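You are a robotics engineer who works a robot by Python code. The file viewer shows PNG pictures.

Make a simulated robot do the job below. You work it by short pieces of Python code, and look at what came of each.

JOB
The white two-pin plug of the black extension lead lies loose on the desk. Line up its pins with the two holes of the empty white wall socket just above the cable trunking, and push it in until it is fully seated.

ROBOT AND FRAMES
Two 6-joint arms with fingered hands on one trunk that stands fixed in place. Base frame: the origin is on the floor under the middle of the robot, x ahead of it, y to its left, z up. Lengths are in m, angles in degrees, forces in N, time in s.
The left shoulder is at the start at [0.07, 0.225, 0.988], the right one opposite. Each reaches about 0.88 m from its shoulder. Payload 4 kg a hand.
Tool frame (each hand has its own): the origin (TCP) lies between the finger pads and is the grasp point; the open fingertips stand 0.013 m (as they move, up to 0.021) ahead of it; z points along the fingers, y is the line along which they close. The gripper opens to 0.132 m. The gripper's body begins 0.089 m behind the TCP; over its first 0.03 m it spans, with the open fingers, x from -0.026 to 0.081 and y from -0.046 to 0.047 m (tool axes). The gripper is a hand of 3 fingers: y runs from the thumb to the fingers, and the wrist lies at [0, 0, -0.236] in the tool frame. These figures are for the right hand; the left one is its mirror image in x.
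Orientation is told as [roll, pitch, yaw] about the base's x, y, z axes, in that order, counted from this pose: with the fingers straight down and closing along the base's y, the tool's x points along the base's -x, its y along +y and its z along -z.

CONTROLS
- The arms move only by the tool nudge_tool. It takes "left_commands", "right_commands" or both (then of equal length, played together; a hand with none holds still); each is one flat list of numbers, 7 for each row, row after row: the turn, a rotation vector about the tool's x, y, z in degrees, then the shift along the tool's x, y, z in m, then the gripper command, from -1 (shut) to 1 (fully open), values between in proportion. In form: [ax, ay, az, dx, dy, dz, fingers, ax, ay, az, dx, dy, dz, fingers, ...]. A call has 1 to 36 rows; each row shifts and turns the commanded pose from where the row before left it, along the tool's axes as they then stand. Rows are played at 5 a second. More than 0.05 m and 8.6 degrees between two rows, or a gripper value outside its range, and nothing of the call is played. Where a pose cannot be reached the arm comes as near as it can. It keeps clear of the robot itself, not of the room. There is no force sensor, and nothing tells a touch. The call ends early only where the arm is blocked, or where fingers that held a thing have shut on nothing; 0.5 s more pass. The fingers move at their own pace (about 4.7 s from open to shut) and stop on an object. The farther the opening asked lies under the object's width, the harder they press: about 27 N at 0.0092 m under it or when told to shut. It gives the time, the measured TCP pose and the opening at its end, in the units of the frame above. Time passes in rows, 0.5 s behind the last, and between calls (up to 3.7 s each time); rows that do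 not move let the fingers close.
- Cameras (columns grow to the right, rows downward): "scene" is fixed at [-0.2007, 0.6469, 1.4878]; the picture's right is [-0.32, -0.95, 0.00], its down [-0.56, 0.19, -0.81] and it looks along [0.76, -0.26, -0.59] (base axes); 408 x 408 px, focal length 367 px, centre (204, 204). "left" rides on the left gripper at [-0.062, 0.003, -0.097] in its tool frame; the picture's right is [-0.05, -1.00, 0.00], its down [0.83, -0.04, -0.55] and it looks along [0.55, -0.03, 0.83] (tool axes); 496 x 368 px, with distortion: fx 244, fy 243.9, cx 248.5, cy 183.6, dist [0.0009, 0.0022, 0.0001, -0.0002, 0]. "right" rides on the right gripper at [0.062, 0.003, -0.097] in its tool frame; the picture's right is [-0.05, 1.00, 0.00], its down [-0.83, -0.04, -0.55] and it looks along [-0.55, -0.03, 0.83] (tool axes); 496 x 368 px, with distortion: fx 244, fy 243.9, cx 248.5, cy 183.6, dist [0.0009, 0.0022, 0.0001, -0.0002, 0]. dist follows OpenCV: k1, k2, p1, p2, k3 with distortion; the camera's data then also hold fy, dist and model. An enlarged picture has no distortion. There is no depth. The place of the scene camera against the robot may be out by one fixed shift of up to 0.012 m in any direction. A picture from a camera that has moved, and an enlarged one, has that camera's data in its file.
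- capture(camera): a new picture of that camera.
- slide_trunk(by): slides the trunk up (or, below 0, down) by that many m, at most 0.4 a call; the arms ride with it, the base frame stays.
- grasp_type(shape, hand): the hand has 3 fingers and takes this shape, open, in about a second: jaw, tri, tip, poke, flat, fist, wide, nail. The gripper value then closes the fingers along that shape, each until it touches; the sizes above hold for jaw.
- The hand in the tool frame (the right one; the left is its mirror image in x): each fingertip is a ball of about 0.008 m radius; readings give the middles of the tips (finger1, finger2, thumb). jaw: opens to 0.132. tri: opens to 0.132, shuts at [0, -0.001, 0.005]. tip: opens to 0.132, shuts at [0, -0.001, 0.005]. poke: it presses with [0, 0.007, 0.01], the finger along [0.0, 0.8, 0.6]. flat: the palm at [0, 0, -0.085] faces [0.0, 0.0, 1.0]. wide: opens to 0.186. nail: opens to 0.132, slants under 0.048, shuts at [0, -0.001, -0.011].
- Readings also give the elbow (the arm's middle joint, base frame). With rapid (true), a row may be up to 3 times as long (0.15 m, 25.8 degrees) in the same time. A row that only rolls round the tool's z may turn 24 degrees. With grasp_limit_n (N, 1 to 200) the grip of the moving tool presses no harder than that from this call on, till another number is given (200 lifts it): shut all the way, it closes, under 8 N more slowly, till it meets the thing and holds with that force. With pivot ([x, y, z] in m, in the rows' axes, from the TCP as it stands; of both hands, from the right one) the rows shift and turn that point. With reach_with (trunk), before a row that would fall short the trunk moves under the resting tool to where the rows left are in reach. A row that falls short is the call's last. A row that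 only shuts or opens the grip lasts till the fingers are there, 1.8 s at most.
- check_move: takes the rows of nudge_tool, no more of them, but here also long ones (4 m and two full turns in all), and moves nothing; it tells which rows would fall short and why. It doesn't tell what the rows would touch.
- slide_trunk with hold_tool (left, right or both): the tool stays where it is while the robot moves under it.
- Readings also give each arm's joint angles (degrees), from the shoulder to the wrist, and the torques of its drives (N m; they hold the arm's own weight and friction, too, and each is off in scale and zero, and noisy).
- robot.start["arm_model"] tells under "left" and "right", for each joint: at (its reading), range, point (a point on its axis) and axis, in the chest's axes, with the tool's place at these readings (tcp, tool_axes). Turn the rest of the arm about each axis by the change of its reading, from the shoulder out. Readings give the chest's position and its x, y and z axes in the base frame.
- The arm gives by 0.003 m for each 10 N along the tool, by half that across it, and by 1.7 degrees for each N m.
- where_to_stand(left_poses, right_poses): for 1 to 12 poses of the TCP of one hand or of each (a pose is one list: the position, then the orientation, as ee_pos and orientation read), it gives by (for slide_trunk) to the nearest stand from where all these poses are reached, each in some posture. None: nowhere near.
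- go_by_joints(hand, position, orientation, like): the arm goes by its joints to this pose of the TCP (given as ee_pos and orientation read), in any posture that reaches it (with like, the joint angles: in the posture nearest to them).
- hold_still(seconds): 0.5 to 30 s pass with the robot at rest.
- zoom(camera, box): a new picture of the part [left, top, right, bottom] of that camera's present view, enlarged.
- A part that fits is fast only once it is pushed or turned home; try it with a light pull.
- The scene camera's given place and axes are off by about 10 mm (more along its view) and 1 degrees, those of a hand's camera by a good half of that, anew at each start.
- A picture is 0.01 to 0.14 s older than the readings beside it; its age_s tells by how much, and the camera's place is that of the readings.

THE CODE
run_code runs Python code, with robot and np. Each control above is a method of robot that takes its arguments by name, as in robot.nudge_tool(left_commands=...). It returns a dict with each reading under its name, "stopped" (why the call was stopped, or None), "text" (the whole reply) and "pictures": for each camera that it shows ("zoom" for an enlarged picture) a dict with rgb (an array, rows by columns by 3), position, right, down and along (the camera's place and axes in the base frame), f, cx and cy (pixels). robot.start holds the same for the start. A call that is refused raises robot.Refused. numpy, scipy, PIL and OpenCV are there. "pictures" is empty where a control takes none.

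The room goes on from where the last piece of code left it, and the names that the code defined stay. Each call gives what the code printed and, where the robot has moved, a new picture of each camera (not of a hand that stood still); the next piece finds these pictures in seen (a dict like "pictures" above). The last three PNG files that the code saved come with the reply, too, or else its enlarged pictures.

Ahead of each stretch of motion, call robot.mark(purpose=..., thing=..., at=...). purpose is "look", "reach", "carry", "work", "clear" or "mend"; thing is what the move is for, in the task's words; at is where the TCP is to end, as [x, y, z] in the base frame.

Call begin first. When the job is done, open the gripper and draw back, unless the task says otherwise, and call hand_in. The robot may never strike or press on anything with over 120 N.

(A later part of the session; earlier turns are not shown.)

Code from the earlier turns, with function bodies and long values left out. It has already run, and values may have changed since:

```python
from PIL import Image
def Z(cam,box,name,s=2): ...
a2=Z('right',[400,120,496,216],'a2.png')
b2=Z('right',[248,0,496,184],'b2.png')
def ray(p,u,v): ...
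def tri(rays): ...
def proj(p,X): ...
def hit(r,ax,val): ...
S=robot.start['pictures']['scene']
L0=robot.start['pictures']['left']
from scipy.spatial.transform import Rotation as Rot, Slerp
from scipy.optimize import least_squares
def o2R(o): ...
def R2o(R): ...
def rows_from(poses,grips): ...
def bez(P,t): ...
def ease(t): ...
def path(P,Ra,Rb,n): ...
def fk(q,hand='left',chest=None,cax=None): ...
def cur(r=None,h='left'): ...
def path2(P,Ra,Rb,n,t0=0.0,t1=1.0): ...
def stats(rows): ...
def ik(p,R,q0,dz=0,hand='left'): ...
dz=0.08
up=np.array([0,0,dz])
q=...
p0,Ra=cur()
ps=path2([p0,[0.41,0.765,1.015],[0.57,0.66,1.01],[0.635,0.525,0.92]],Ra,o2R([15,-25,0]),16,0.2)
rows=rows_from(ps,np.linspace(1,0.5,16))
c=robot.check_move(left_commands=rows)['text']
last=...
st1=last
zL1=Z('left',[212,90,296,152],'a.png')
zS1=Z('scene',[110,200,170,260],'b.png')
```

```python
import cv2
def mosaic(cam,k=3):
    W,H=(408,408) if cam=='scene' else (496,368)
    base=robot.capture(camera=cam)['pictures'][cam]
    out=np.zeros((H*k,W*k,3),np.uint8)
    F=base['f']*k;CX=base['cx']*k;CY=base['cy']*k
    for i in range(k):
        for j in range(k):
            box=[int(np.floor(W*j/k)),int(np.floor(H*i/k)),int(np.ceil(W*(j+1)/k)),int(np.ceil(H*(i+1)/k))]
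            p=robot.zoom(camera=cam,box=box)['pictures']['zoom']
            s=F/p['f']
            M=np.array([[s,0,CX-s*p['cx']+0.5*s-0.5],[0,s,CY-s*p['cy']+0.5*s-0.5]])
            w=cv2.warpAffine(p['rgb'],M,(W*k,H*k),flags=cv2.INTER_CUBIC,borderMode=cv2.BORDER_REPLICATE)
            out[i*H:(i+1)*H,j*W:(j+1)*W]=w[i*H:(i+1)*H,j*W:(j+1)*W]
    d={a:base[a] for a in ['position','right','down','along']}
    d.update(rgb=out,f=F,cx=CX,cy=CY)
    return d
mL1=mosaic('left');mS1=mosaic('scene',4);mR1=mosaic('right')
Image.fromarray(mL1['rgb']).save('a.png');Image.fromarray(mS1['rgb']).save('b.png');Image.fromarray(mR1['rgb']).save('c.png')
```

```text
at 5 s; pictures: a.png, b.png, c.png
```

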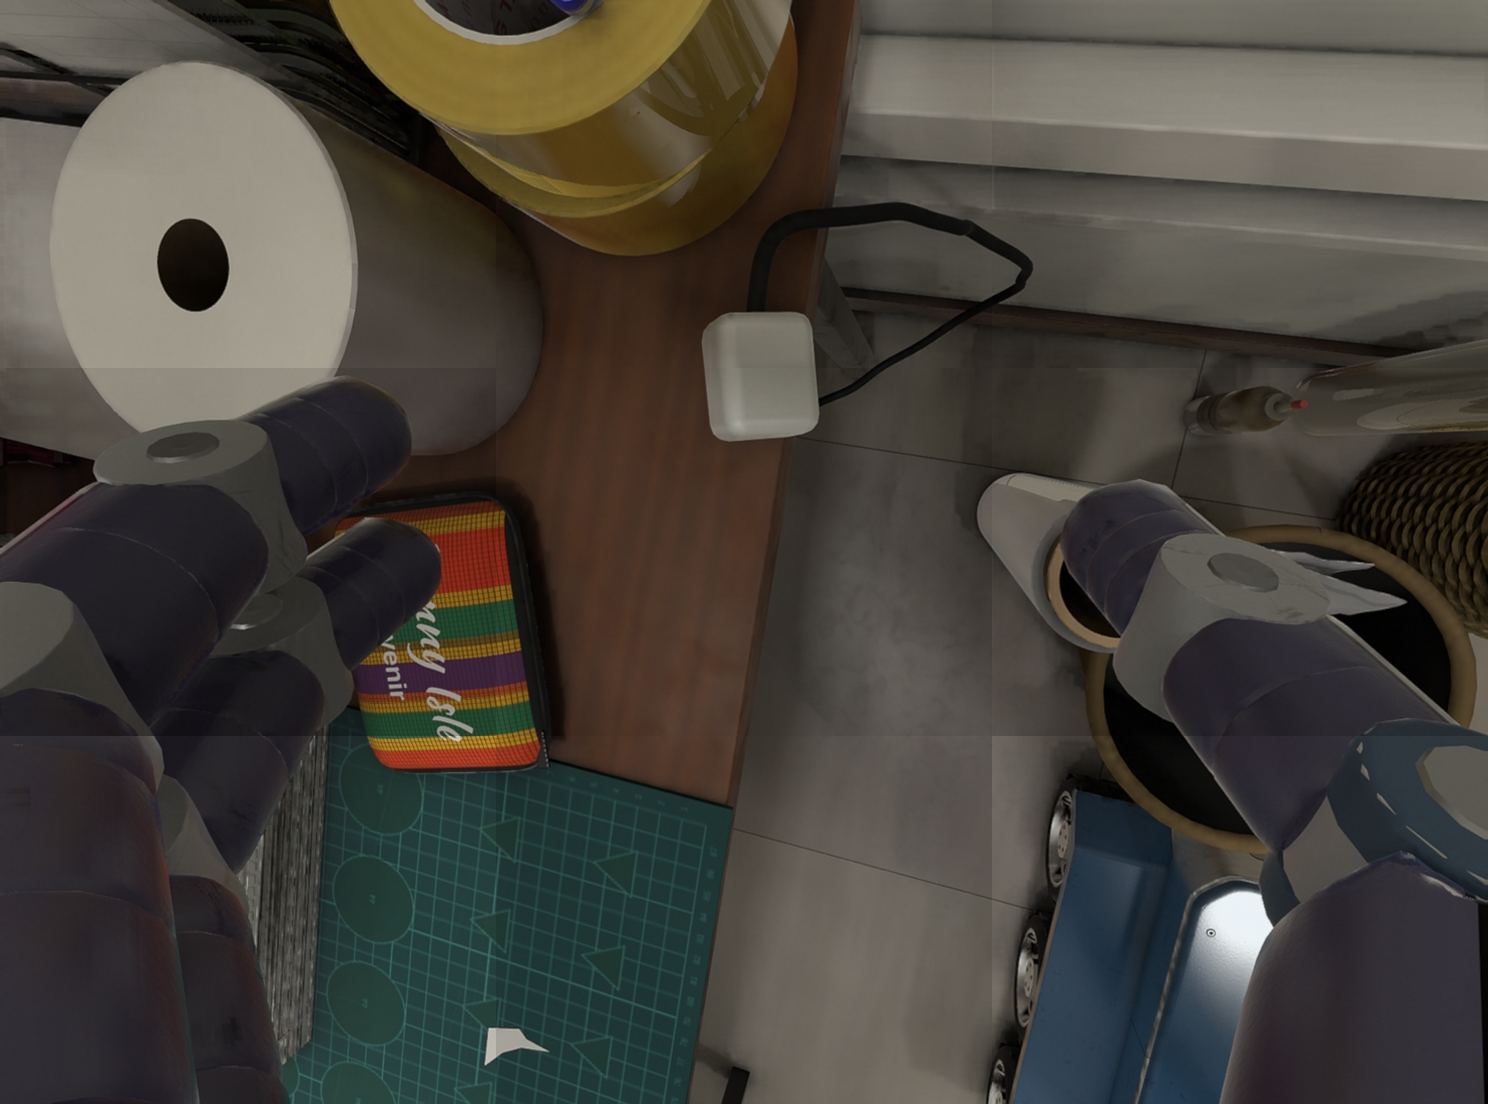

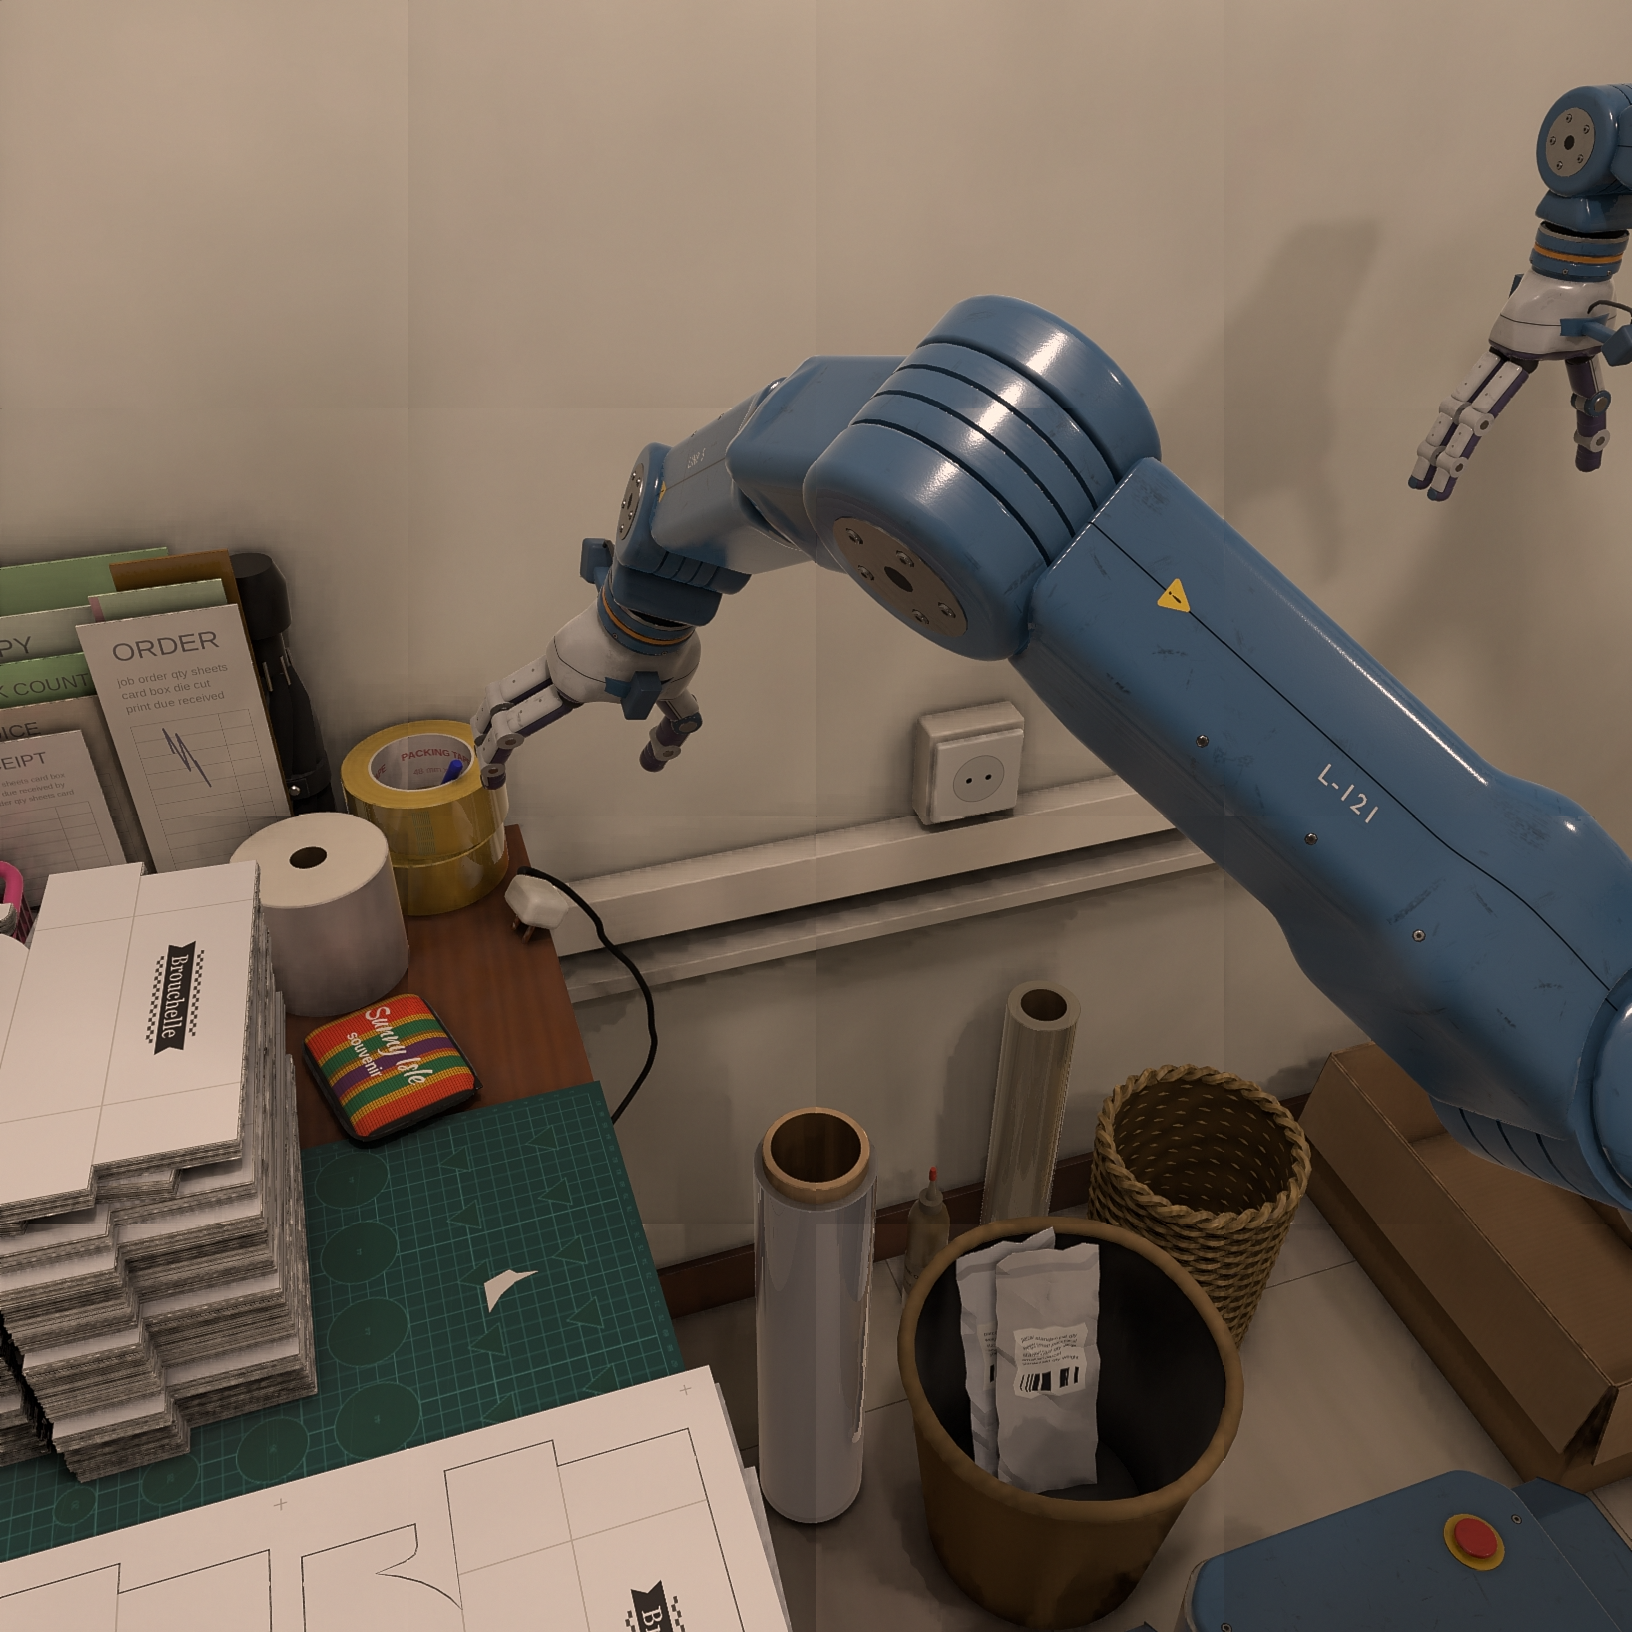

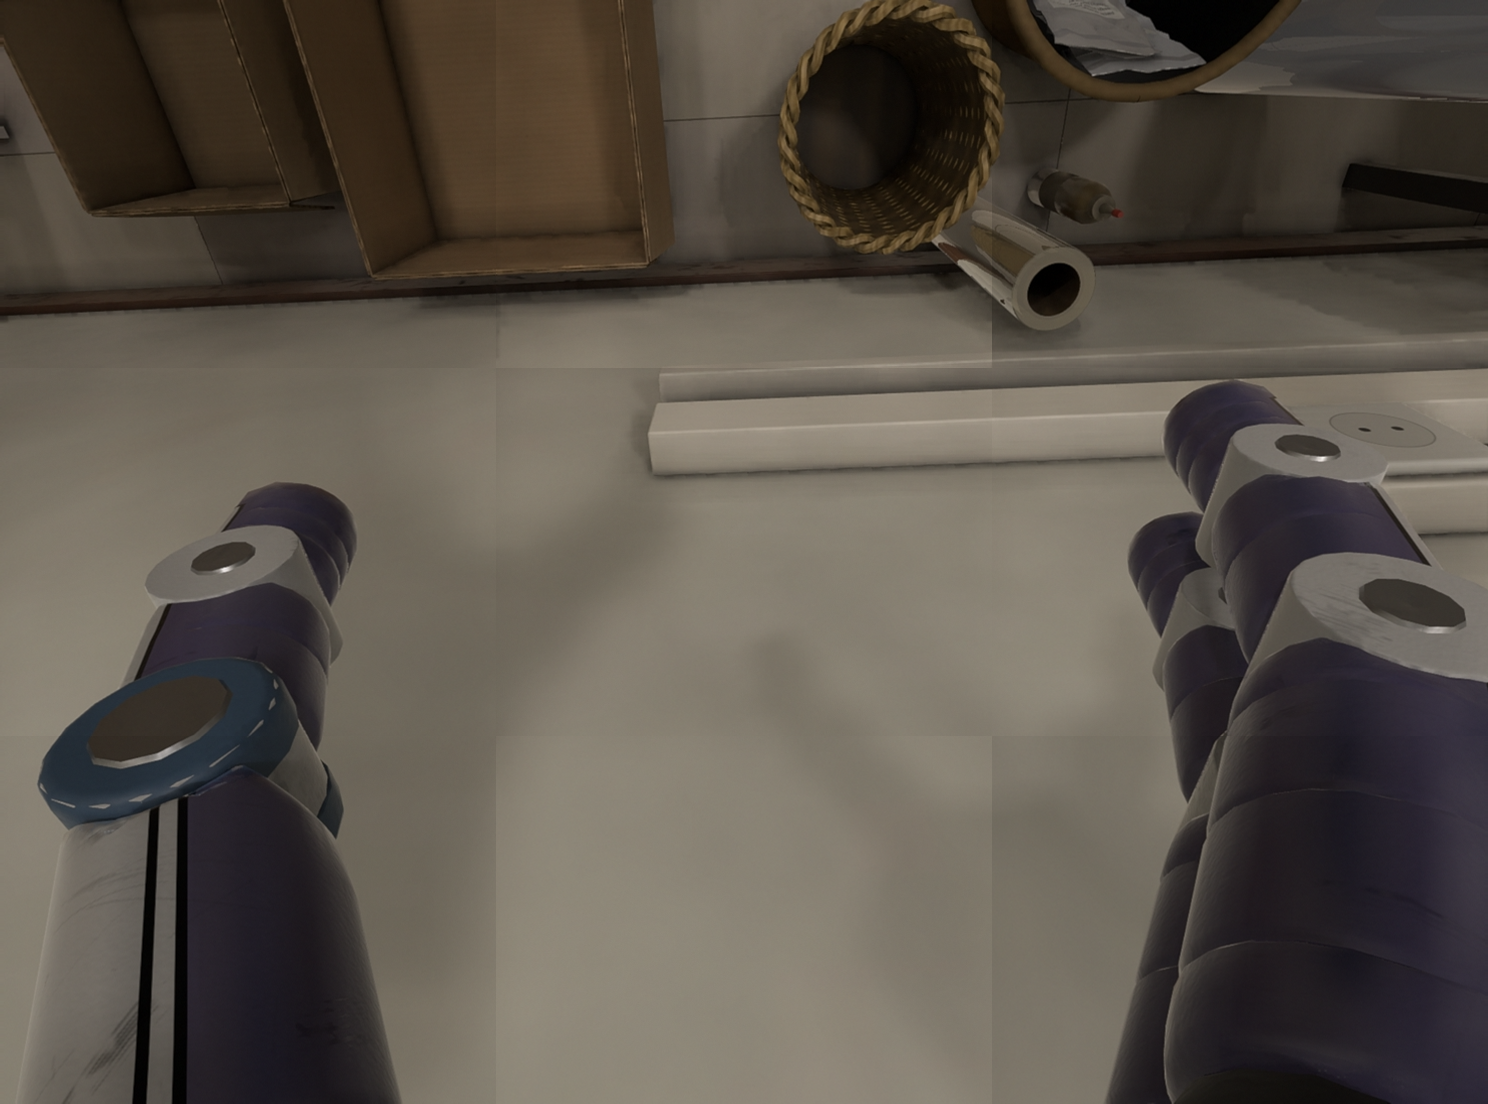

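```python
def camR(p):
    M=np.array([p['right'],p['down'],p['along']]).T
    U,_,V=np.linalg.svd(M);return U@V
def corr(p,x):
    R=camR(p);R2=R@Rot.from_rotvec(x[3:6]).as_matrix()
    q=dict(p);q.update(position=np.array(p['position'])+R@x[:3],right=R2[:,0],down=R2[:,1],along=R2[:,2]);return q
views={'S':('scene',mS1),'L0':('left',L0),'L1':('left',mL1),'R1':('right',mR1),'R0a':('right',a2),'R0b':('right',b2)}
vg={'S':'S','L0':'L0','L1':'L1','R1':'R1','R0a':'R0','R0b':'R0'}
obs={'roll':{'S':(308,858),'L1':(193.5,264.5)},'matc':{'S':(598.5,1081),'L1':(733,808)},
'scr1':{'S':(538,1271),'L1':(549,1051)},'scr2':{'S':(490,1313),'L1':(485,1065)},
'cA':{'S':(352,1180),'L1':(381,789)},'cB':{'S':(360,1252),'L1':(373,899)},'cC':{'S':(368,1331),'L1':(365,1002)},
'cD':{'S':(377,1419),'L0':(332.5,74.5)},'cE':{'S':(273,1449),'L0':(280.5,71.5)},
'x1':{'S':(685.5,1389.5),'L0':(478.5,158.5)},'x2':{'S':(280.5,1504),'L0':(289,149)},
'glue':{'S':(933,1169),'L1':(1304,404),'R1':(1120,213),'R0b':(273.5,150)},
'film':{'S':(1044,1005),'R1':(1054,289),'R0b':(229,208)},
'hL':{'S':(969,781),'R1':(1397,428)},'hR':{'S':(988,777),'R1':(1364.5,430),'R0a':(478,171)}}
flat=['matc','cA','cB','cC','cD','cE']
def tipsW(r,h):
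    p,R=cur(r,h);return [p+R@np.array(t) for t in r[h+'_fingertips']]
def overlay(p,name,circles=(),lines=(),box=None,s=1,gain=1.0):
    im=np.clip(p['rgb'].astype(float)*gain,0,255).astype(np.uint8)
    x0,y0=0,0
    if box: x0,y0,x1,y1=box;im=im[y0:y1,x0:x1]
    im=cv2.resize(im,None,fx=s,fy=s,interpolation=cv2.INTER_CUBIC)
    T=lambda X:tuple(int(round(v*16)) for v in ((proj(p,X)-[x0,y0])*s-0.5))
    for X,r in circles:
        d=X-p['position'];d/=np.linalg.norm(d);u=np.cross(d,[0.3,0.2,1]);u/=np.linalg.norm(u);v=np.cross(d,u)
        P=[X+r*(u*np.cos(a)+v*np.sin(a)) for a in np.linspace(0,2*np.pi,33)]
        for A,B in zip(P[:-1],P[1:]): cv2.line(im,T(A),T(B),(0,255,0),1,cv2.LINE_AA,4)
    for A,B in lines: cv2.line(im,T(A),T(B),(0,255,255),1,cv2.LINE_AA,4)
    if name: Image.fromarray(im).save(name)
    return im
overlay(mL1,'a.png',[(t,0.008) for t in tipsW(st1,'left')],box=(200,300,1300,700),gain=2)
overlay(mR1,'b.png',[(t,0.008) for t in tipsW(st1,'right')],box=(200,300,1350,700),gain=2)
i1=overlay(mS1,None,[(t,0.008) for t in tipsW(st1,'left')],box=(440,670,720,830),s=4,gain=1.5)
i2=overlay(mS1,None,[(t,0.008) for t in tipsW(st1,'right')],box=(1352,400,1632,560),s=4,gain=1.5)
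Image.fromarray(np.vstack([i1,i2])).save('c.png')
for v,h in [(mL1,'left'),(mR1,'right'),(mS1,'left'),(mS1,'right')]: print([proj(v,t) for t in tipsW(st1,h)])
```

```text
[array([367.2882, 433.6689]), array([403.2173, 567.2742]), array([1098.3283,  538.4895])]
[array([1210.5944,  426.78  ]), array([1166.9832,  552.8539]), array([289.1298, 534.052 ])]
[array([503.7347, 759.9269]), array([512.1643, 789.0935]), array([667.5359, 767.9427])]
[array([1437.2534,  496.5916]), array([1418.6473,  484.7146]), array([1583.4112,  464.4601])]
at 5 s; pictures: a.png, b.png, c.png
```

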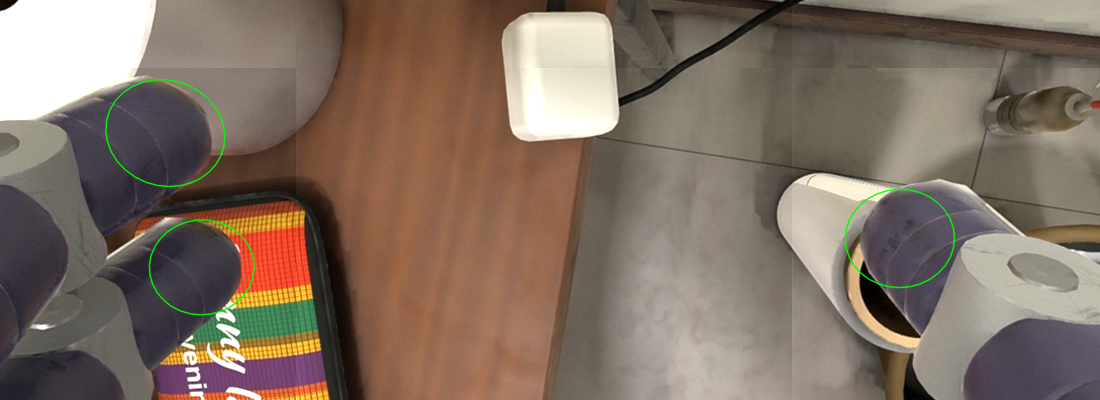

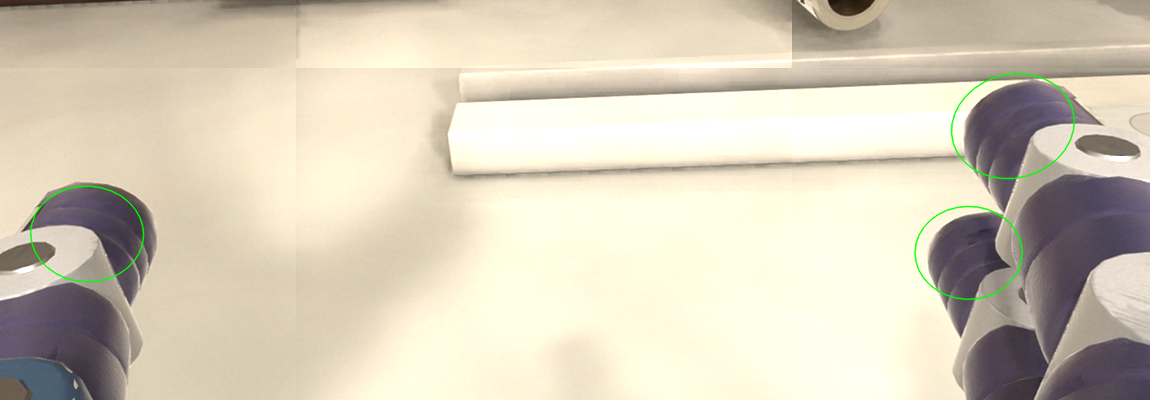

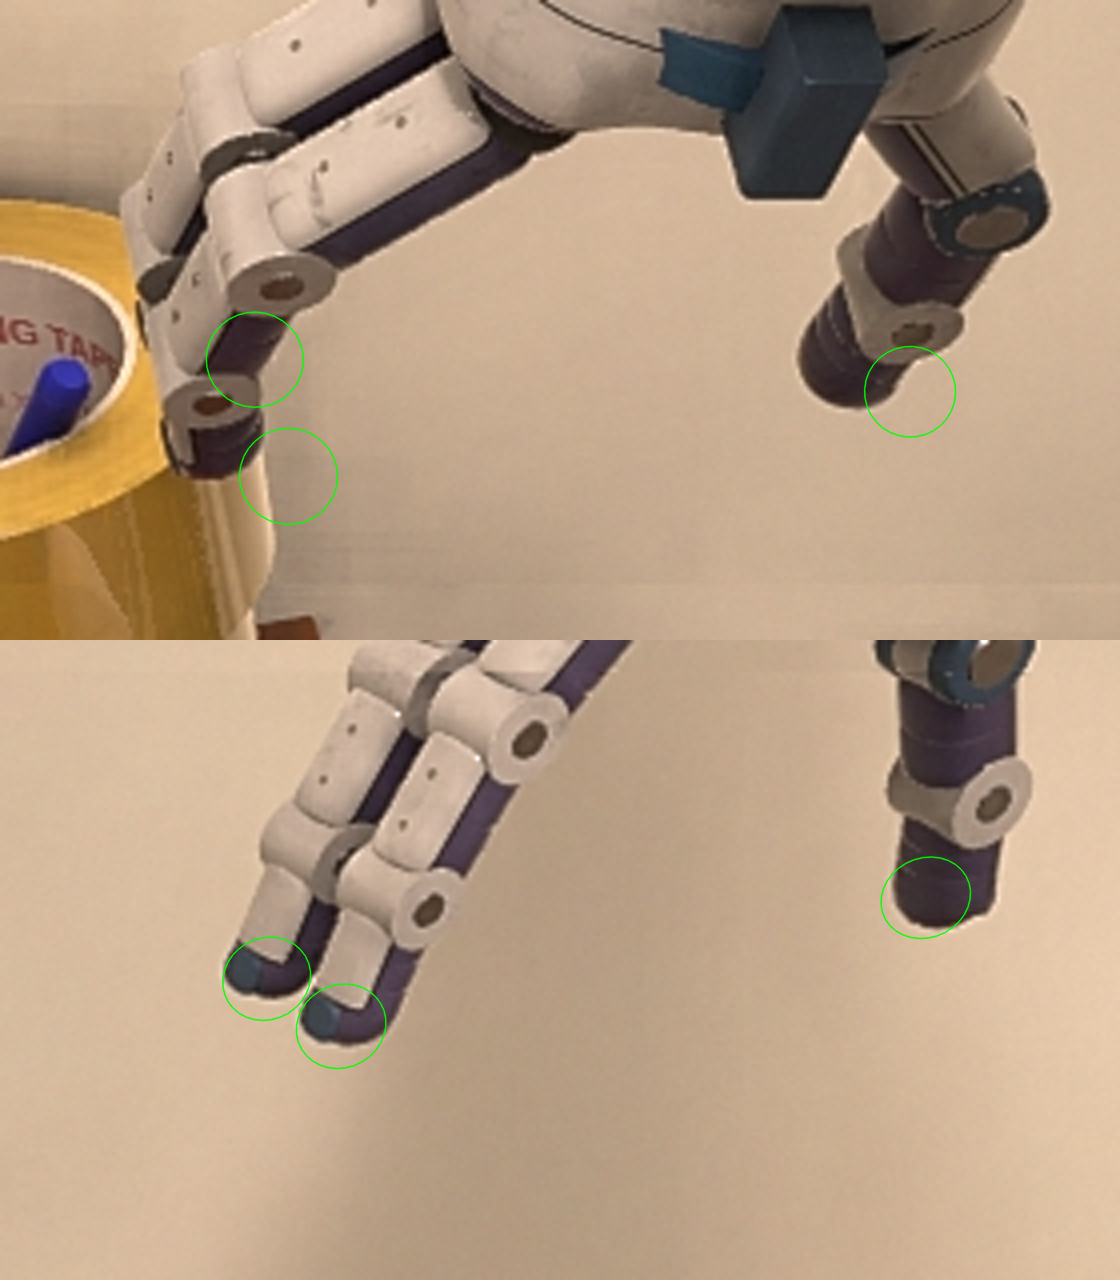

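```python
tipobs=[('L1','L1',st1,'left',0,(351,432),4),('L1','L1',st1,'left',1,(389,567),4),('L1','L1',st1,'left',2,(1115,535),4),
('R1','R1',st1,'right',0,(1222,432),4),('R1','R1',st1,'right',1,(1180,558),4),('R1','R1',st1,'right',2,(300,532),4),
('S',None,st1,'left',1,(493.5,777.5),3),('S',None,st1,'left',2,(651.8,760),3),
('S',None,st1,'right',0,(1438.5,491.3),3),('S',None,st1,'right',1,(1419.5,479.3),3),('S',None,st1,'right',2,(1587.5,461.3),3)]
def BA(verbose=True,sp=0.001,sr=0.25):
    cams=['scene','left','right'];groups=sorted(set(vg.values())-{'S'});names=list(obs)
    X0=[tri([ray(views[v][1],*uv) for v,uv in obs[n].items()])[0] for n in names]
    x0=np.r_[np.zeros(18+6*len(groups)),0.757,np.ravel(X0)]
    ng=18+6*len(groups)
    def getv(x,v,noise=True):
        c,p=views[v];y=x[6*cams.index(c):][:6].copy()
        if noise and vg[v]!='S': y=y+x[18+6*groups.index(vg[v]):][:6]
        return corr(p,y)
    def f(x,show=False):
        r=[];V={v:getv(x,v) for v in views};V0={v:getv(x,v,False) for v in views}
        for i,n in enumerate(names):
            X=x[ng+1+3*i:][:3]
            for v,uv in obs[n].items():
                e=(proj(V[v],X)-uv)/(1.0 if V[v]['f']>400 else 0.5);r+=list(e)
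                if show and np.abs(e).max()>1.5: print(n,v,e)
            if n in flat: r.append((X[2]-x[ng])/0.0003)
        for v,g,st,h,i,uv,sg in tipobs:
            e=(proj(V0[v],tipsW(st,h)[i])-uv)/sg;r+=list(e)
            if show and np.abs(e).max()>1.5: print('tip',v,h,i,e)
        r+=list(x[:3]/[0.01,0.01,0.018])+list(x[3:6]/np.radians(0.8))
        for k in (6,12): r+=list(x[k:k+3]/0.004)+list(x[k+3:k+6]/np.radians(0.5))
        for k in range(18,ng,6): r+=list(x[k:k+3]/sp)+list(x[k+3:k+6]/np.radians(sr))
        return np.array(r)
    s=least_squares(f,x0,x_scale=0.001);x=s.x
    f(x,True)
    CAL={c:x[6*i:6*i+6] for i,c in enumerate(cams)}
    PT={n:x[ng+1+3*i:][:3] for i,n in enumerate(names)}
    if verbose:
        print('cost',s.cost*2,len(s.fun)-len(x),'desk',x[ng])
        for c in cams: print(c,CAL[c][:3]*1000,np.degrees(CAL[c][3:]))
        for i,g in enumerate(groups): print(g,x[18+6*i:][:3]*1000,np.degrees(x[21+6*i:][:3]))
        for n in names: print(n,PT[n])
    return CAL,PT,{v:getv(x,v) for v in views}
CAL,PT,V=BA()
```

```text
cost 16.92915572974907 50 desk 0.7539953601465356
scene [ 3.9241 -0.6978 20.0342] [-0.2095  0.2685 -0.5246]
left [0.8418 0.0132 5.3164] [-0.0219 -0.4519  0.1512]
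right [-1.624   0.1474  0.0787] [ 0.237  -0.0893 -0.2826]
L0 [-0.0487 -0.1575  0.4763] [ 0.0119 -0.1337 -0.0345]
L1 [-0.2465  0.257   0.5867] [-0.0274 -0.0222  0.0003]
R0 [-0.0692  0.3791 -0.0069] [-0.0325 -0.0365  0.1462]
R1 [-0.0184 -0.4349 -0.0347] [ 0.0944  0.0158 -0.1123]
roll [0.6711 0.7077 0.8518]
matc [0.4997 0.5495 0.7539]
scr1 [0.3628 0.6147 0.7544]
scr2 [0.3435 0.6454 0.7541]
cA [0.4646 0.7114 0.7541]
cB [0.4087 0.7113 0.7541]
cC [0.3533 0.7116 0.754 ]
cD [0.2971 0.7116 0.7541]
cE [0.2973 0.7648 0.754 ]
x1 [0.2325 0.558  0.8025]
x2 [0.2346 0.7539 0.803 ]
glue [0.7474 0.1755 0.2426]
film [0.7797 0.0498 0.417 ]
hL [0.7929 0.1514 0.7136]
hR [0.7931 0.1326 0.7138]
at 5 s; pictures: none, as the robot has not moved
```

```python
silL1=np.array([(375,169),(500,167),(628,167),(660,178),(681,202),(692,240),(705,400),(719,570),(715,604),(690,634),(655,648),(595,660),(480,669),(365,677),(330,668),(303,648),(291,612),(275,450),(258,288),(264,246),(288,214),(340,179)])/2
silS1=np.array([(220,325),(228,302),(252,263),(266,253),(310,261),(358,271),(378,284),(427,345),(434,366),(428,385),(402,432),(385,439),(340,434),(300,426),(280,416),(255,383),(224,342)])/2
def withpose(z,v):
    q=dict(z);q.update({k:v[k] for k in ['position','right','down','along']});return q
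def sdray(o,d,c,R,h,r):
    o=R.T@(o-c);d=R.T@d;t0=-o@d
    P=o+np.outer(t0+np.linspace(-0.03,0.03,301),d)
    q=np.abs(P)-(h-r)
    return (np.linalg.norm(np.maximum(q,0),axis=1)+np.minimum(q.max(1),0)-r).min()
def linedist(o,d,p,a):
    n=np.cross(d,a);return (p-o)@n/np.linalg.norm(n)
# plug frame like tool frame: z along pins, x away from cord
def fitplug(sils,pins,x0):
    def f(x):
        c=x[:3];R=o2R(np.degrees(x[3:6]));h=x[6:9];r=x[9];L=x[10];sp=x[11];res=[]
        for p,pts,sg in sils:
            res+=[sdray(*ray(p,*uv),c,R,h,r)/sg for uv in pts]
        for p,sgn,uv,tip in pins:
            T=c+R@np.array([sgn*sp/2+x[12],0,h[2]+L-0.0022])
            if tip: res+=list((proj(p,T)-uv)/1.0)
            else: res.append(linedist(*ray(p,*uv),T,R[:,2])/0.0004)
        res.append((sp-0.019)/0.0003);res.append(x[12]/0.001)
        return np.array(res)
    s=least_squares(f,x0,x_scale=[.001]*3+[.02]*3+[.001]*7,diff_step=None);x=s.x
    print('c',x[:3],'o',np.degrees(x[3:6]),'dims',2000*x[6:9],'r,L,sp,off',x[9:]*1000,'cost',2*s.cost,len(s.fun))
    return x
cS=withpose(zS1,V['S']);cL=withpose(zL1,V['L1'])
pinsS=lambda cS:[(cS,1,np.array([288,478])/2,True),(cS,1,np.array([311,434])/2,False),(cS,-1,np.array([253,429])/2,True),(cS,-1,np.array([265,404])/2,False)]
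xp=fitplug([(cL,silL1,0.0003),(cS,silS1,0.0005)],pinsS(cS),np.r_[0.68,0.56,0.775,np.radians([30,0,0]),0.02,0.016,0.011,0.005,0.019,0.019,0])
def plugdraw(c,R,h,L,r=0.005):
    ls=[]
    for ax in range(3):
        o=[i for i in range(3) if i!=ax]
        for s in (-1,1):
            P=[]
            for a,b in [(-1,-1),(1,-1),(1,1),(-1,1),(-1,-1)]:
                v=np.zeros(3);v[ax]=s*h[ax];v[o[0]]=a*(h[o[0]]-r);v[o[1]]=b*(h[o[1]]-r);P.append(c+R@v)
            ls+=list(zip(P[:-1],P[1:]))
    for s in(-1,1): ls.append((c+R@[s*.0095,0,h[2]],c+R@[s*.0095,0,h[2]+L]))
    return ls
Rp=o2R(np.degrees(xp[3:6]));ls=plugdraw(xp[:3],Rp,xp[6:9],xp[10],xp[9])
print('pin tips',ls[-1][1],ls[-2][1])
overlay(cS,'a.png',lines=ls,s=2,gain=1.4);overlay(cL,'b.png',lines=ls,s=2,gain=1.4)
print('desk edge',hit(ray(V['L1'],785,440),2,0.752),hit(ray(V['L1'],823,210),2,0.752))
print('tape base',[hit(ray(V['L1'],*uv),2,0.752) for uv in [(640,255),(720,220),(780,140),(560,230)]])
print('roll base',[hit(ray(V['L1'],*uv),2,0.752) for uv in [(543,320),(520,410),(520,235)]])
```

```text
c [0.6665 0.559  0.7774] o [35.1545 -3.2173 13.7373] dims [38.7507 31.0147 19.7116] r,L,sp,off [-1470.0735    20.6789    18.8417     0.731 ] cost 69.79415152212438 47
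pin tips [0.6545 0.5742 0.752 ] [0.6729 0.5787 0.7531]
desk edge [0.6474 0.552  0.752 ] [0.7289 0.5514 0.752 ]
tape base [array([0.7074, 0.6181, 0.752 ]), array([0.7225, 0.5887, 0.752 ]), array([0.751 , 0.5706, 0.752 ]), array([0.7135, 0.6521, 0.752 ])]
roll base [array([0.6793, 0.6555, 0.752 ]), array([0.6431, 0.6616, 0.752 ]), array([0.7102, 0.669 , 0.752 ])]
at 5 s; pictures: a.png, b.png
```

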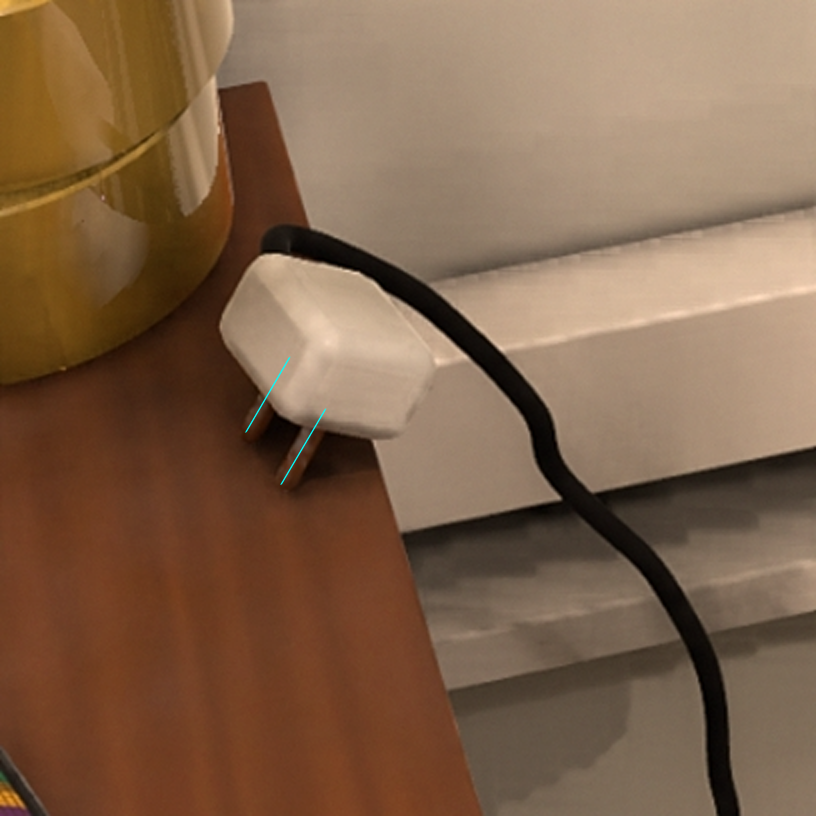

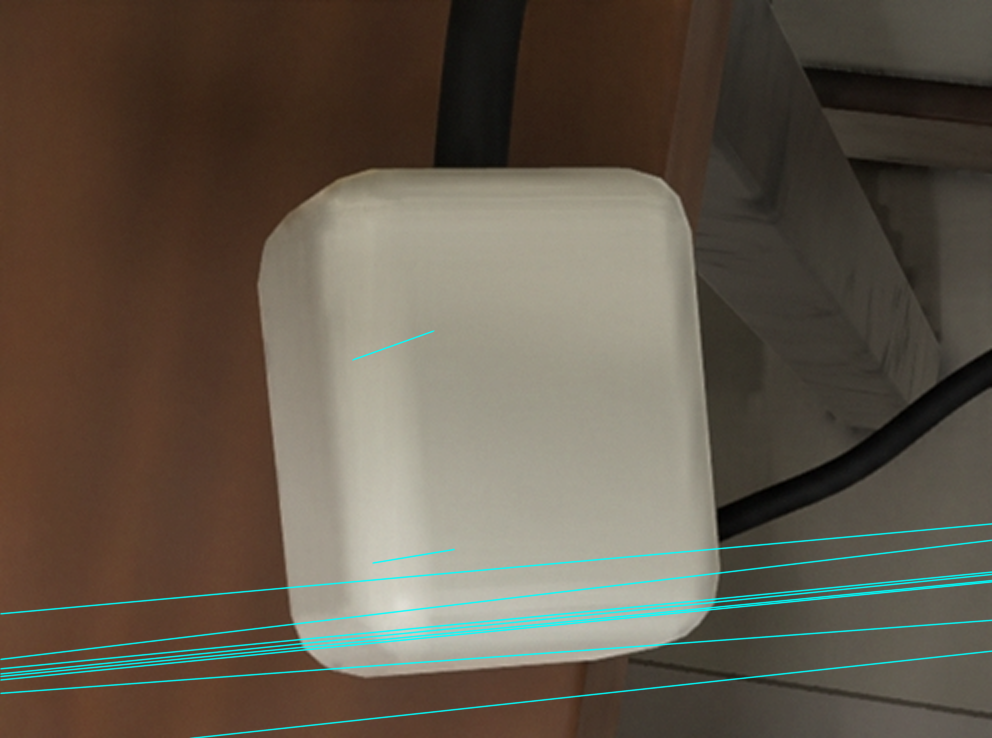

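```python
def fitplug(sils,pins,x0,fix=None):
    def f(x):
        c=x[:3];R=o2R(np.degrees(x[3:6]));h=x[6:9];r=x[9];L=x[10];sp=x[11];res=[]
        for p,pts,sg in sils:
            res+=[sdray(*ray(p,*uv),c,R,h,r)/sg for uv in pts]
        for p,sgn,uv,tip in pins:
            T=c+R@np.array([sgn*sp/2+x[12],0,h[2]+L-0.0022])
            if tip: res+=list((proj(p,T)-uv)/1.0)
            else: res.append(linedist(*ray(p,*uv),T,R[:,2])/0.0004)
        res.append((sp-0.019)/0.0003);res.append(x[12]/0.001);res.append((r-0.005)/0.001)
        if fix is not None: res+=list((x[6:]-fix)/0.00005)
        return np.array(res)
    s=least_squares(f,x0,x_scale=[.001]*3+[.02]*3+[.001]*7);x=s.x
    print('c',x[:3],'o',np.degrees(x[3:6]),'dims',2000*x[6:9],'r,L,sp,off',x[9:]*1000,'cost',2*s.cost,len(s.fun))
    return x
xp=fitplug([(cL,silL1,0.0003),(cS,silS1,0.0005)],pinsS(cS),np.r_[0.6665,0.559,0.777,np.radians([33,0,13]),0.02,0.017,0.011,0.005,0.019,0.019,0])
Rp=o2R(np.degrees(xp[3:6]));ls=plugdraw(xp[:3],Rp,xp[6:9],xp[10],xp[9])
print('pin tips',ls[-1][1],ls[-2][1])
overlay(cS,'a.png',lines=ls,s=2,gain=1.4);overlay(cL,'b.png',lines=ls,s=2,gain=1.4)
# cord
cordS=[(525,871),(560,886),(595,915),(603,940),(635,975),(649,1000),(654,1045),(640,1080),(614,1120)]
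cordL=np.array([(757,310),(762,255),(790,222),(850,214),(900,210),(968,230),(1000,246),(1027,267),(1018,287),(930,340),(860,385),(820,403)],float)
dense=np.vstack([np.linspace(a,b,30) for a,b in zip(cordL[:-1],cordL[1:])])
for uv in cordS:
    rs=[tri([ray(V['S'],*uv),ray(V['L1'],*w)]) for w in dense];e=np.array([r[1][0] for r in rs])
    print(uv,[(dense[i].round(),rs[i][0].round(3),round(e[i],4)) for i in range(1,len(e)-1) if e[i]<=e[i-1] and e[i]<e[i+1] and e[i]<0.002])
```

```text
c [0.6668 0.5591 0.7773] o [35.0799  0.158  14.3301] dims [40.0999 33.9309 24.0451] r,L,sp,off [ 5.9944 18.5235 19.0217 -0.2861] cost 7.224322041413231 48
pin tips [0.6532 0.5737 0.7524] [0.6716 0.5784 0.7523]
(525, 871) [(array([759., 283.]), array([0.695, 0.562, 0.786]), np.float64(0.0)), (array([787., 225.]), array([0.719, 0.56 , 0.767]), np.float64(0.0)), (array([790., 222.]), array([0.72 , 0.56 , 0.766]), np.float64(0.0002))]
(560, 886) [(array([883., 211.]), array([0.736, 0.533, 0.732]), np.float64(0.0001))]
(595, 915) [(array([956., 227.]), array([0.746, 0.506, 0.686]), np.float64(0.0002)), (array([906., 356.]), array([0.685, 0.515, 0.738]), np.float64(0.0001))]
(603, 940) [(array([969., 231.]), array([0.756, 0.5  , 0.649]), np.float64(0.0001)), (array([925., 343.]), array([0.695, 0.509, 0.703]), np.float64(0.0001))]
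(635, 975) [(array([1013.,  256.]), array([0.759, 0.475, 0.599]), np.float64(0.0001)), (array([997., 300.]), array([0.731, 0.48 , 0.625]), np.float64(0.0002))]
(649, 1000) [(array([1027.,  267.]), array([0.764, 0.464, 0.561]), np.float64(0.0002)), (array([1018.,  287.]), array([0.749, 0.467, 0.575]), np.float64(0.0007))]
(654, 1045) [(array([1026.,  266.]), array([0.783, 0.458, 0.484]), np.float64(0.0001)), (array([1020.,  283.]), array([0.769, 0.461, 0.499]), np.float64(0.0)), (array([1018.,  287.]), array([0.765, 0.462, 0.502]), np.float64(0.0001))]
(640, 1080) [(array([1006.,  250.]), array([0.811, 0.47 , 0.413]), np.float64(0.0002)), (array([985., 307.]), array([0.757, 0.479, 0.47 ]), np.float64(0.0))]
(614, 1120) [(array([974., 233.]), array([0.846, 0.494, 0.327]), np.float64(0.0)), (array([933., 338.]), array([0.735, 0.51 , 0.45 ]), np.float64(0.0002)), (array([930., 340.]), array([0.733, 0.511, 0.452]), np.float64(0.001))]
at 5 s; pictures: a.png, b.png
```

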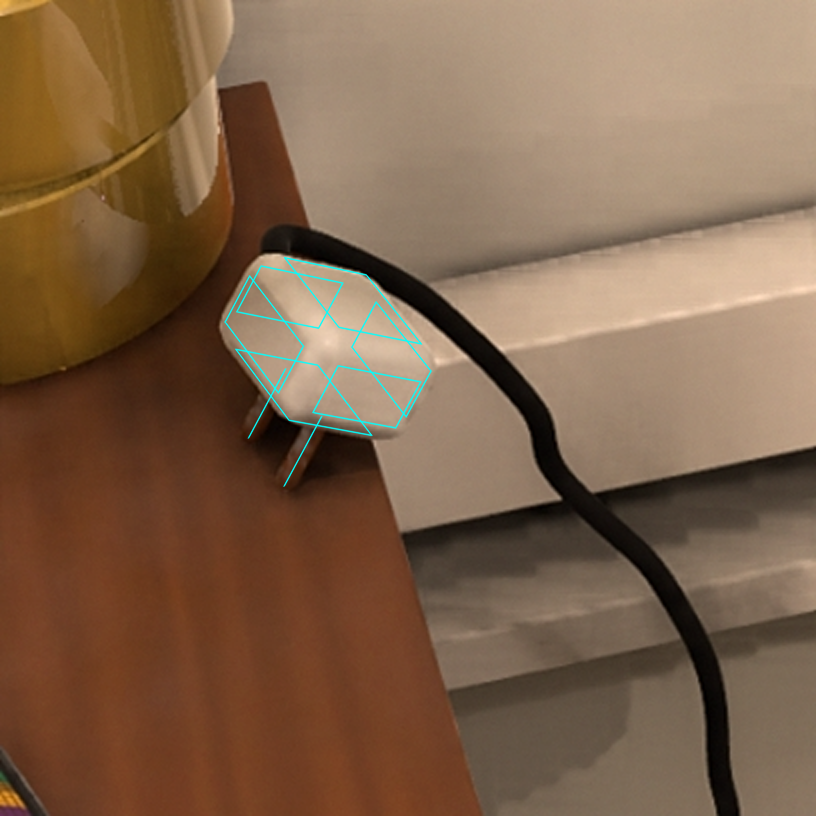

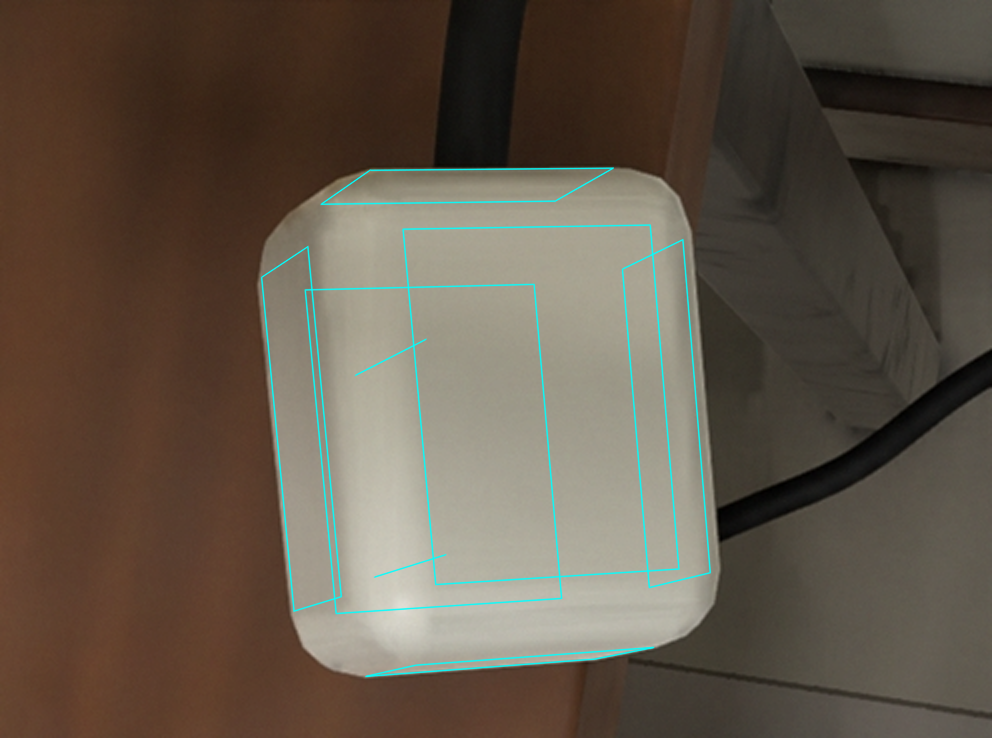

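```python
Rs=np.array([[0,-1,0],[0,0,-1],[1,0,0]],float).T  # plug at socket: cord toward +y
print(np.linalg.det(Rs))
cs=np.array([0.793-0.012,0.142,0.7137]);cp=xp[:3]
qn=np.array(last['left_joint angles'])
E=lambda s,a:Rot.from_euler(s,a,degrees=True).as_matrix()
for dz in (0.08,0.0,-0.08):
  for flip in (0,180):
    for al in (-12,0,12):
      for be in (0,):
        G=E('y',al)@E('x',be)@E('z',flip)
        q0=qn.copy();q0[6]-=flip
        q1,e1=ik(cp-Rp@G@[0,0,0.005],Rp@G,q0,dz)
        q2,e2=ik(cs-Rs@G@[0,0,0.005],Rs@G,[92,-10,0,71,11,59,176-flip],dz)
        print(dz,flip,al,R2o(Rp@G).round(0),q1.round(0),round(e1,3),q2.round(0),round(e2,3))
```

```text
1.0
0.08 0 -12 [ 36. -10.   7.] [108.  20.   0.  52. -54. -51. 114.] 0.0 [ 82. -15.   0.  58.  29.  69. 166.] 0.0
0.08 0 0 [35.  0. 14.] [ 87.  18.   0.  11. -35. -76.  95.] 0.032 [ 84. -10.   0.  63.  10.  70. 175.] 0.0
0.08 0 12 [36. 10. 21.] [ 88.  18.   0.  11. -35. -77.  94.] 0.228 [ 84.  -4.   0.  64.  -9.  70. 183.] 0.0
0.08 180 -12 [ -36.   10. -173.] [108.  20.   0.  52. -54. -51. -66.] 0.0 [ 82. -15.   0.  58.  29.  69. -13.] 0.0
0.08 180 0 [ -35.   -0. -166.] [ 87.  18.   0.  11. -35. -76. -85.] 0.032 [ 84. -10.   0.  63.  10.  70.  -5.] 0.0
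0.08 180 12 [ -36.  -10. -159.] [ 88.  18.   0.  11. -35. -77. -86.] 0.229 [84. -4.  0. 64. -9. 70.  3.] 0.0
0.0 0 -12 [ 36. -10.   7.] [118.  21.   0.  55. -54. -56. 110.] 0.0 [ 98. -18.   0.  74.  32.  69. 170.] 0.0
0.0 0 0 [35.  0. 14.] [ 95.  18.   0.  11. -37. -83.  91.] 0.009 [ 99. -12.   0.  79.  12.  70. 178.] 0.0
0.0 0 12 [36. 10. 21.] [ 95.  18.   0.  11. -37. -84.  91.] 0.206 [ 99.  -5.   0.  79.  -8.  71. 183.] 0.0
0.0 180 -12 [ -36.   10. -173.] [118.  21.   0.  55. -54. -56. -70.] 0.0 [ 98. -18.   0.  74.  32.  69. -10.] 0.0
0.0 180 0 [ -35.   -0. -166.] [ 95.  18.   0.  11. -37. -83. -89.] 0.009 [ 99. -12.   0.  79.  12.  70.  -2.] 0.0
0.0 180 12 [ -36.  -10. -159.] [ 95.  18.   0.  11. -37. -84. -89.] 0.206 [99. -5.  0. 79. -8. 71.  3.] 0.0
-0.08 0 -12 [ 36. -10.   7.] [125.  21.   0.  53. -52. -63. 104.] 0.0 [112. -21.   0.  85.  35.  65. 172.] 0.0
-0.08 0 0 [35.  0. 14.] [102.  18.   0.  11. -39. -88.  87.] 0.025 [113. -14.   0.  90.  14.  67. 180.] 0.0
-0.08 0 12 [36. 10. 21.] [102.  18.   0.  11. -40. -89.  87.] 0.221 [112.  -5.   0.  90.  -7.  68. 185.] 0.0
-0.08 180 -12 [ -36.   10. -173.] [125.  21.   0.  53. -52. -63. -76.] 0.0 [112. -21.   0.  85.  35.  65.  -8.] 0.0
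-0.08 180 0 [ -35.   -0. -166.] [102.  18.   0.  11. -39. -88. -93.] 0.026 [113. -14.   0.  90.  14.  67.  -0.] 0.0
-0.08 180 12 [ -36.  -10. -159.] [102.  18.   0.  11. -40. -89. -93.] 0.221 [112.  -5.   0.  90.  -7.  68.   5.] 0.0
at 5 s; pictures: none, as the robot has not moved
```

```python
G=E('y',-13);Rg=Rp@G
pg=cp+Rp@[0,0,-0.0015]-Rg@[0,0,0.0045]
pre=pg-Rg[:,2]*0.045
print(pg,pre,R2o(Rg))
p0,Ra=cur()
ps=path2([p0,pre-Rg[:,2]*0.03+[0,0.005,0.01],pre],Ra,Rg,9)
rows=rows_from(ps,np.linspace(0.3,-0.08,5).tolist()+[-0.08]*4);print(stats(rows))
c=robot.check_move(left_commands=rows+[0,0,0,0,0,0.045,-0.08])['text'];print(c)
if 'fall short' not in c:
    robot.mark(purpose='reach',thing='white two-pin plug',at=pg.tolist())
    last=robot.nudge_tool(left_commands=rows);print(last['text'])
```

```text
[0.6667 0.5556 0.7822] [0.6632 0.5287 0.8181] [ 35.7614 -10.4514   6.7759]
(9, np.float64(3.79), np.float64(0.0155))
every row is in reach
left fingertips at the last pose, as now bent (base frame): [[0.668, 0.606, 0.815], [0.645, 0.603, 0.81], [0.681, 0.513, 0.747]]
clock: 8.2
left_ee_pos: [0.664, 0.529, 0.8201]
left_orientation: [35.5, -10.9, 7.5]
left_gripper_width: 0.0605
left_shape: jaw
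left_fingertips: [[-0.0125, 0.0379, 0.0048], [0.0123, 0.0379, 0.0046], [-0.0001, -0.0397, 0.0041]]
left_joint angles: [116.9, 19.1, 0.0, 61.0, -57.0, -51.2, 119.0]
left_joint torques: [14.67, -4.35, 1.45, -7.46, -0.48, 0.16, -0.24]
left_elbow: [0.3558, 0.3323, 1.1792]
right_ee_pos: [0.6607, -0.2257, 1.0186]
right_orientation: [0.0, 0.4, -0.1]
right_gripper_width: 0.1319
right_shape: jaw
right_fingertips: [[0.0119, 0.074, 0.0051], [-0.0115, 0.0735, 0.0049], [0.0007, -0.0749, 0.0034]]
right_joint angles: [135.1, 0.0, 0.0, 52.0, 0.0, -82.3, -90.0]
right_joint torques: [18.04, 0.0, 0.43, -5.55, -0.1, -0.01, -0.04]
right_elbow: [0.3193, -0.2269, 1.2752]
left joints allow a turn about the tool's z of: [280.0, -50.0]
trunk travel left (down, up): [-0.601, 0.239]
chest position: [0.0198, 0.001, 1.0689]
chest axes: [[0.9998, 0.0, -0.019], [0.0, 1.0, 0.0], [0.019, 0.0, 0.9998]]
at 8 s; pictures: scene, left
```

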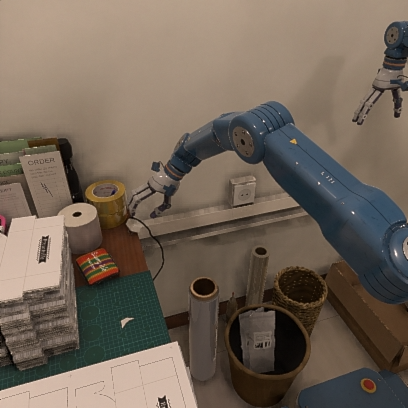

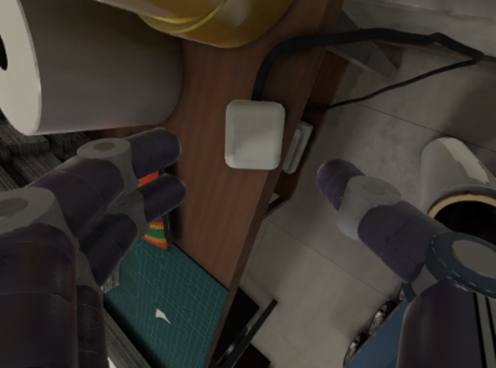

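```python
st2=last
mL2=mosaic('left')
zS2=Z('scene',[110,190,180,260],'x.png')
cL2=corr(mL2,CAL['left']);cS2=corr(zS2,CAL['scene'])
Image.fromarray(mL2['rgb']).save('a.png')
overlay(cL2,'b.png',[(t,0.008) for t in tipsW(st2,'left')],lines=ls,box=(420,250,1100,650),s=2,gain=1.5)
overlay(cS2,'c.png',[(t,0.008) for t in tipsW(st2,'left')],lines=ls,s=2,gain=1.4)
```

```text
at 8 s; pictures: a.png, b.png, c.png
```

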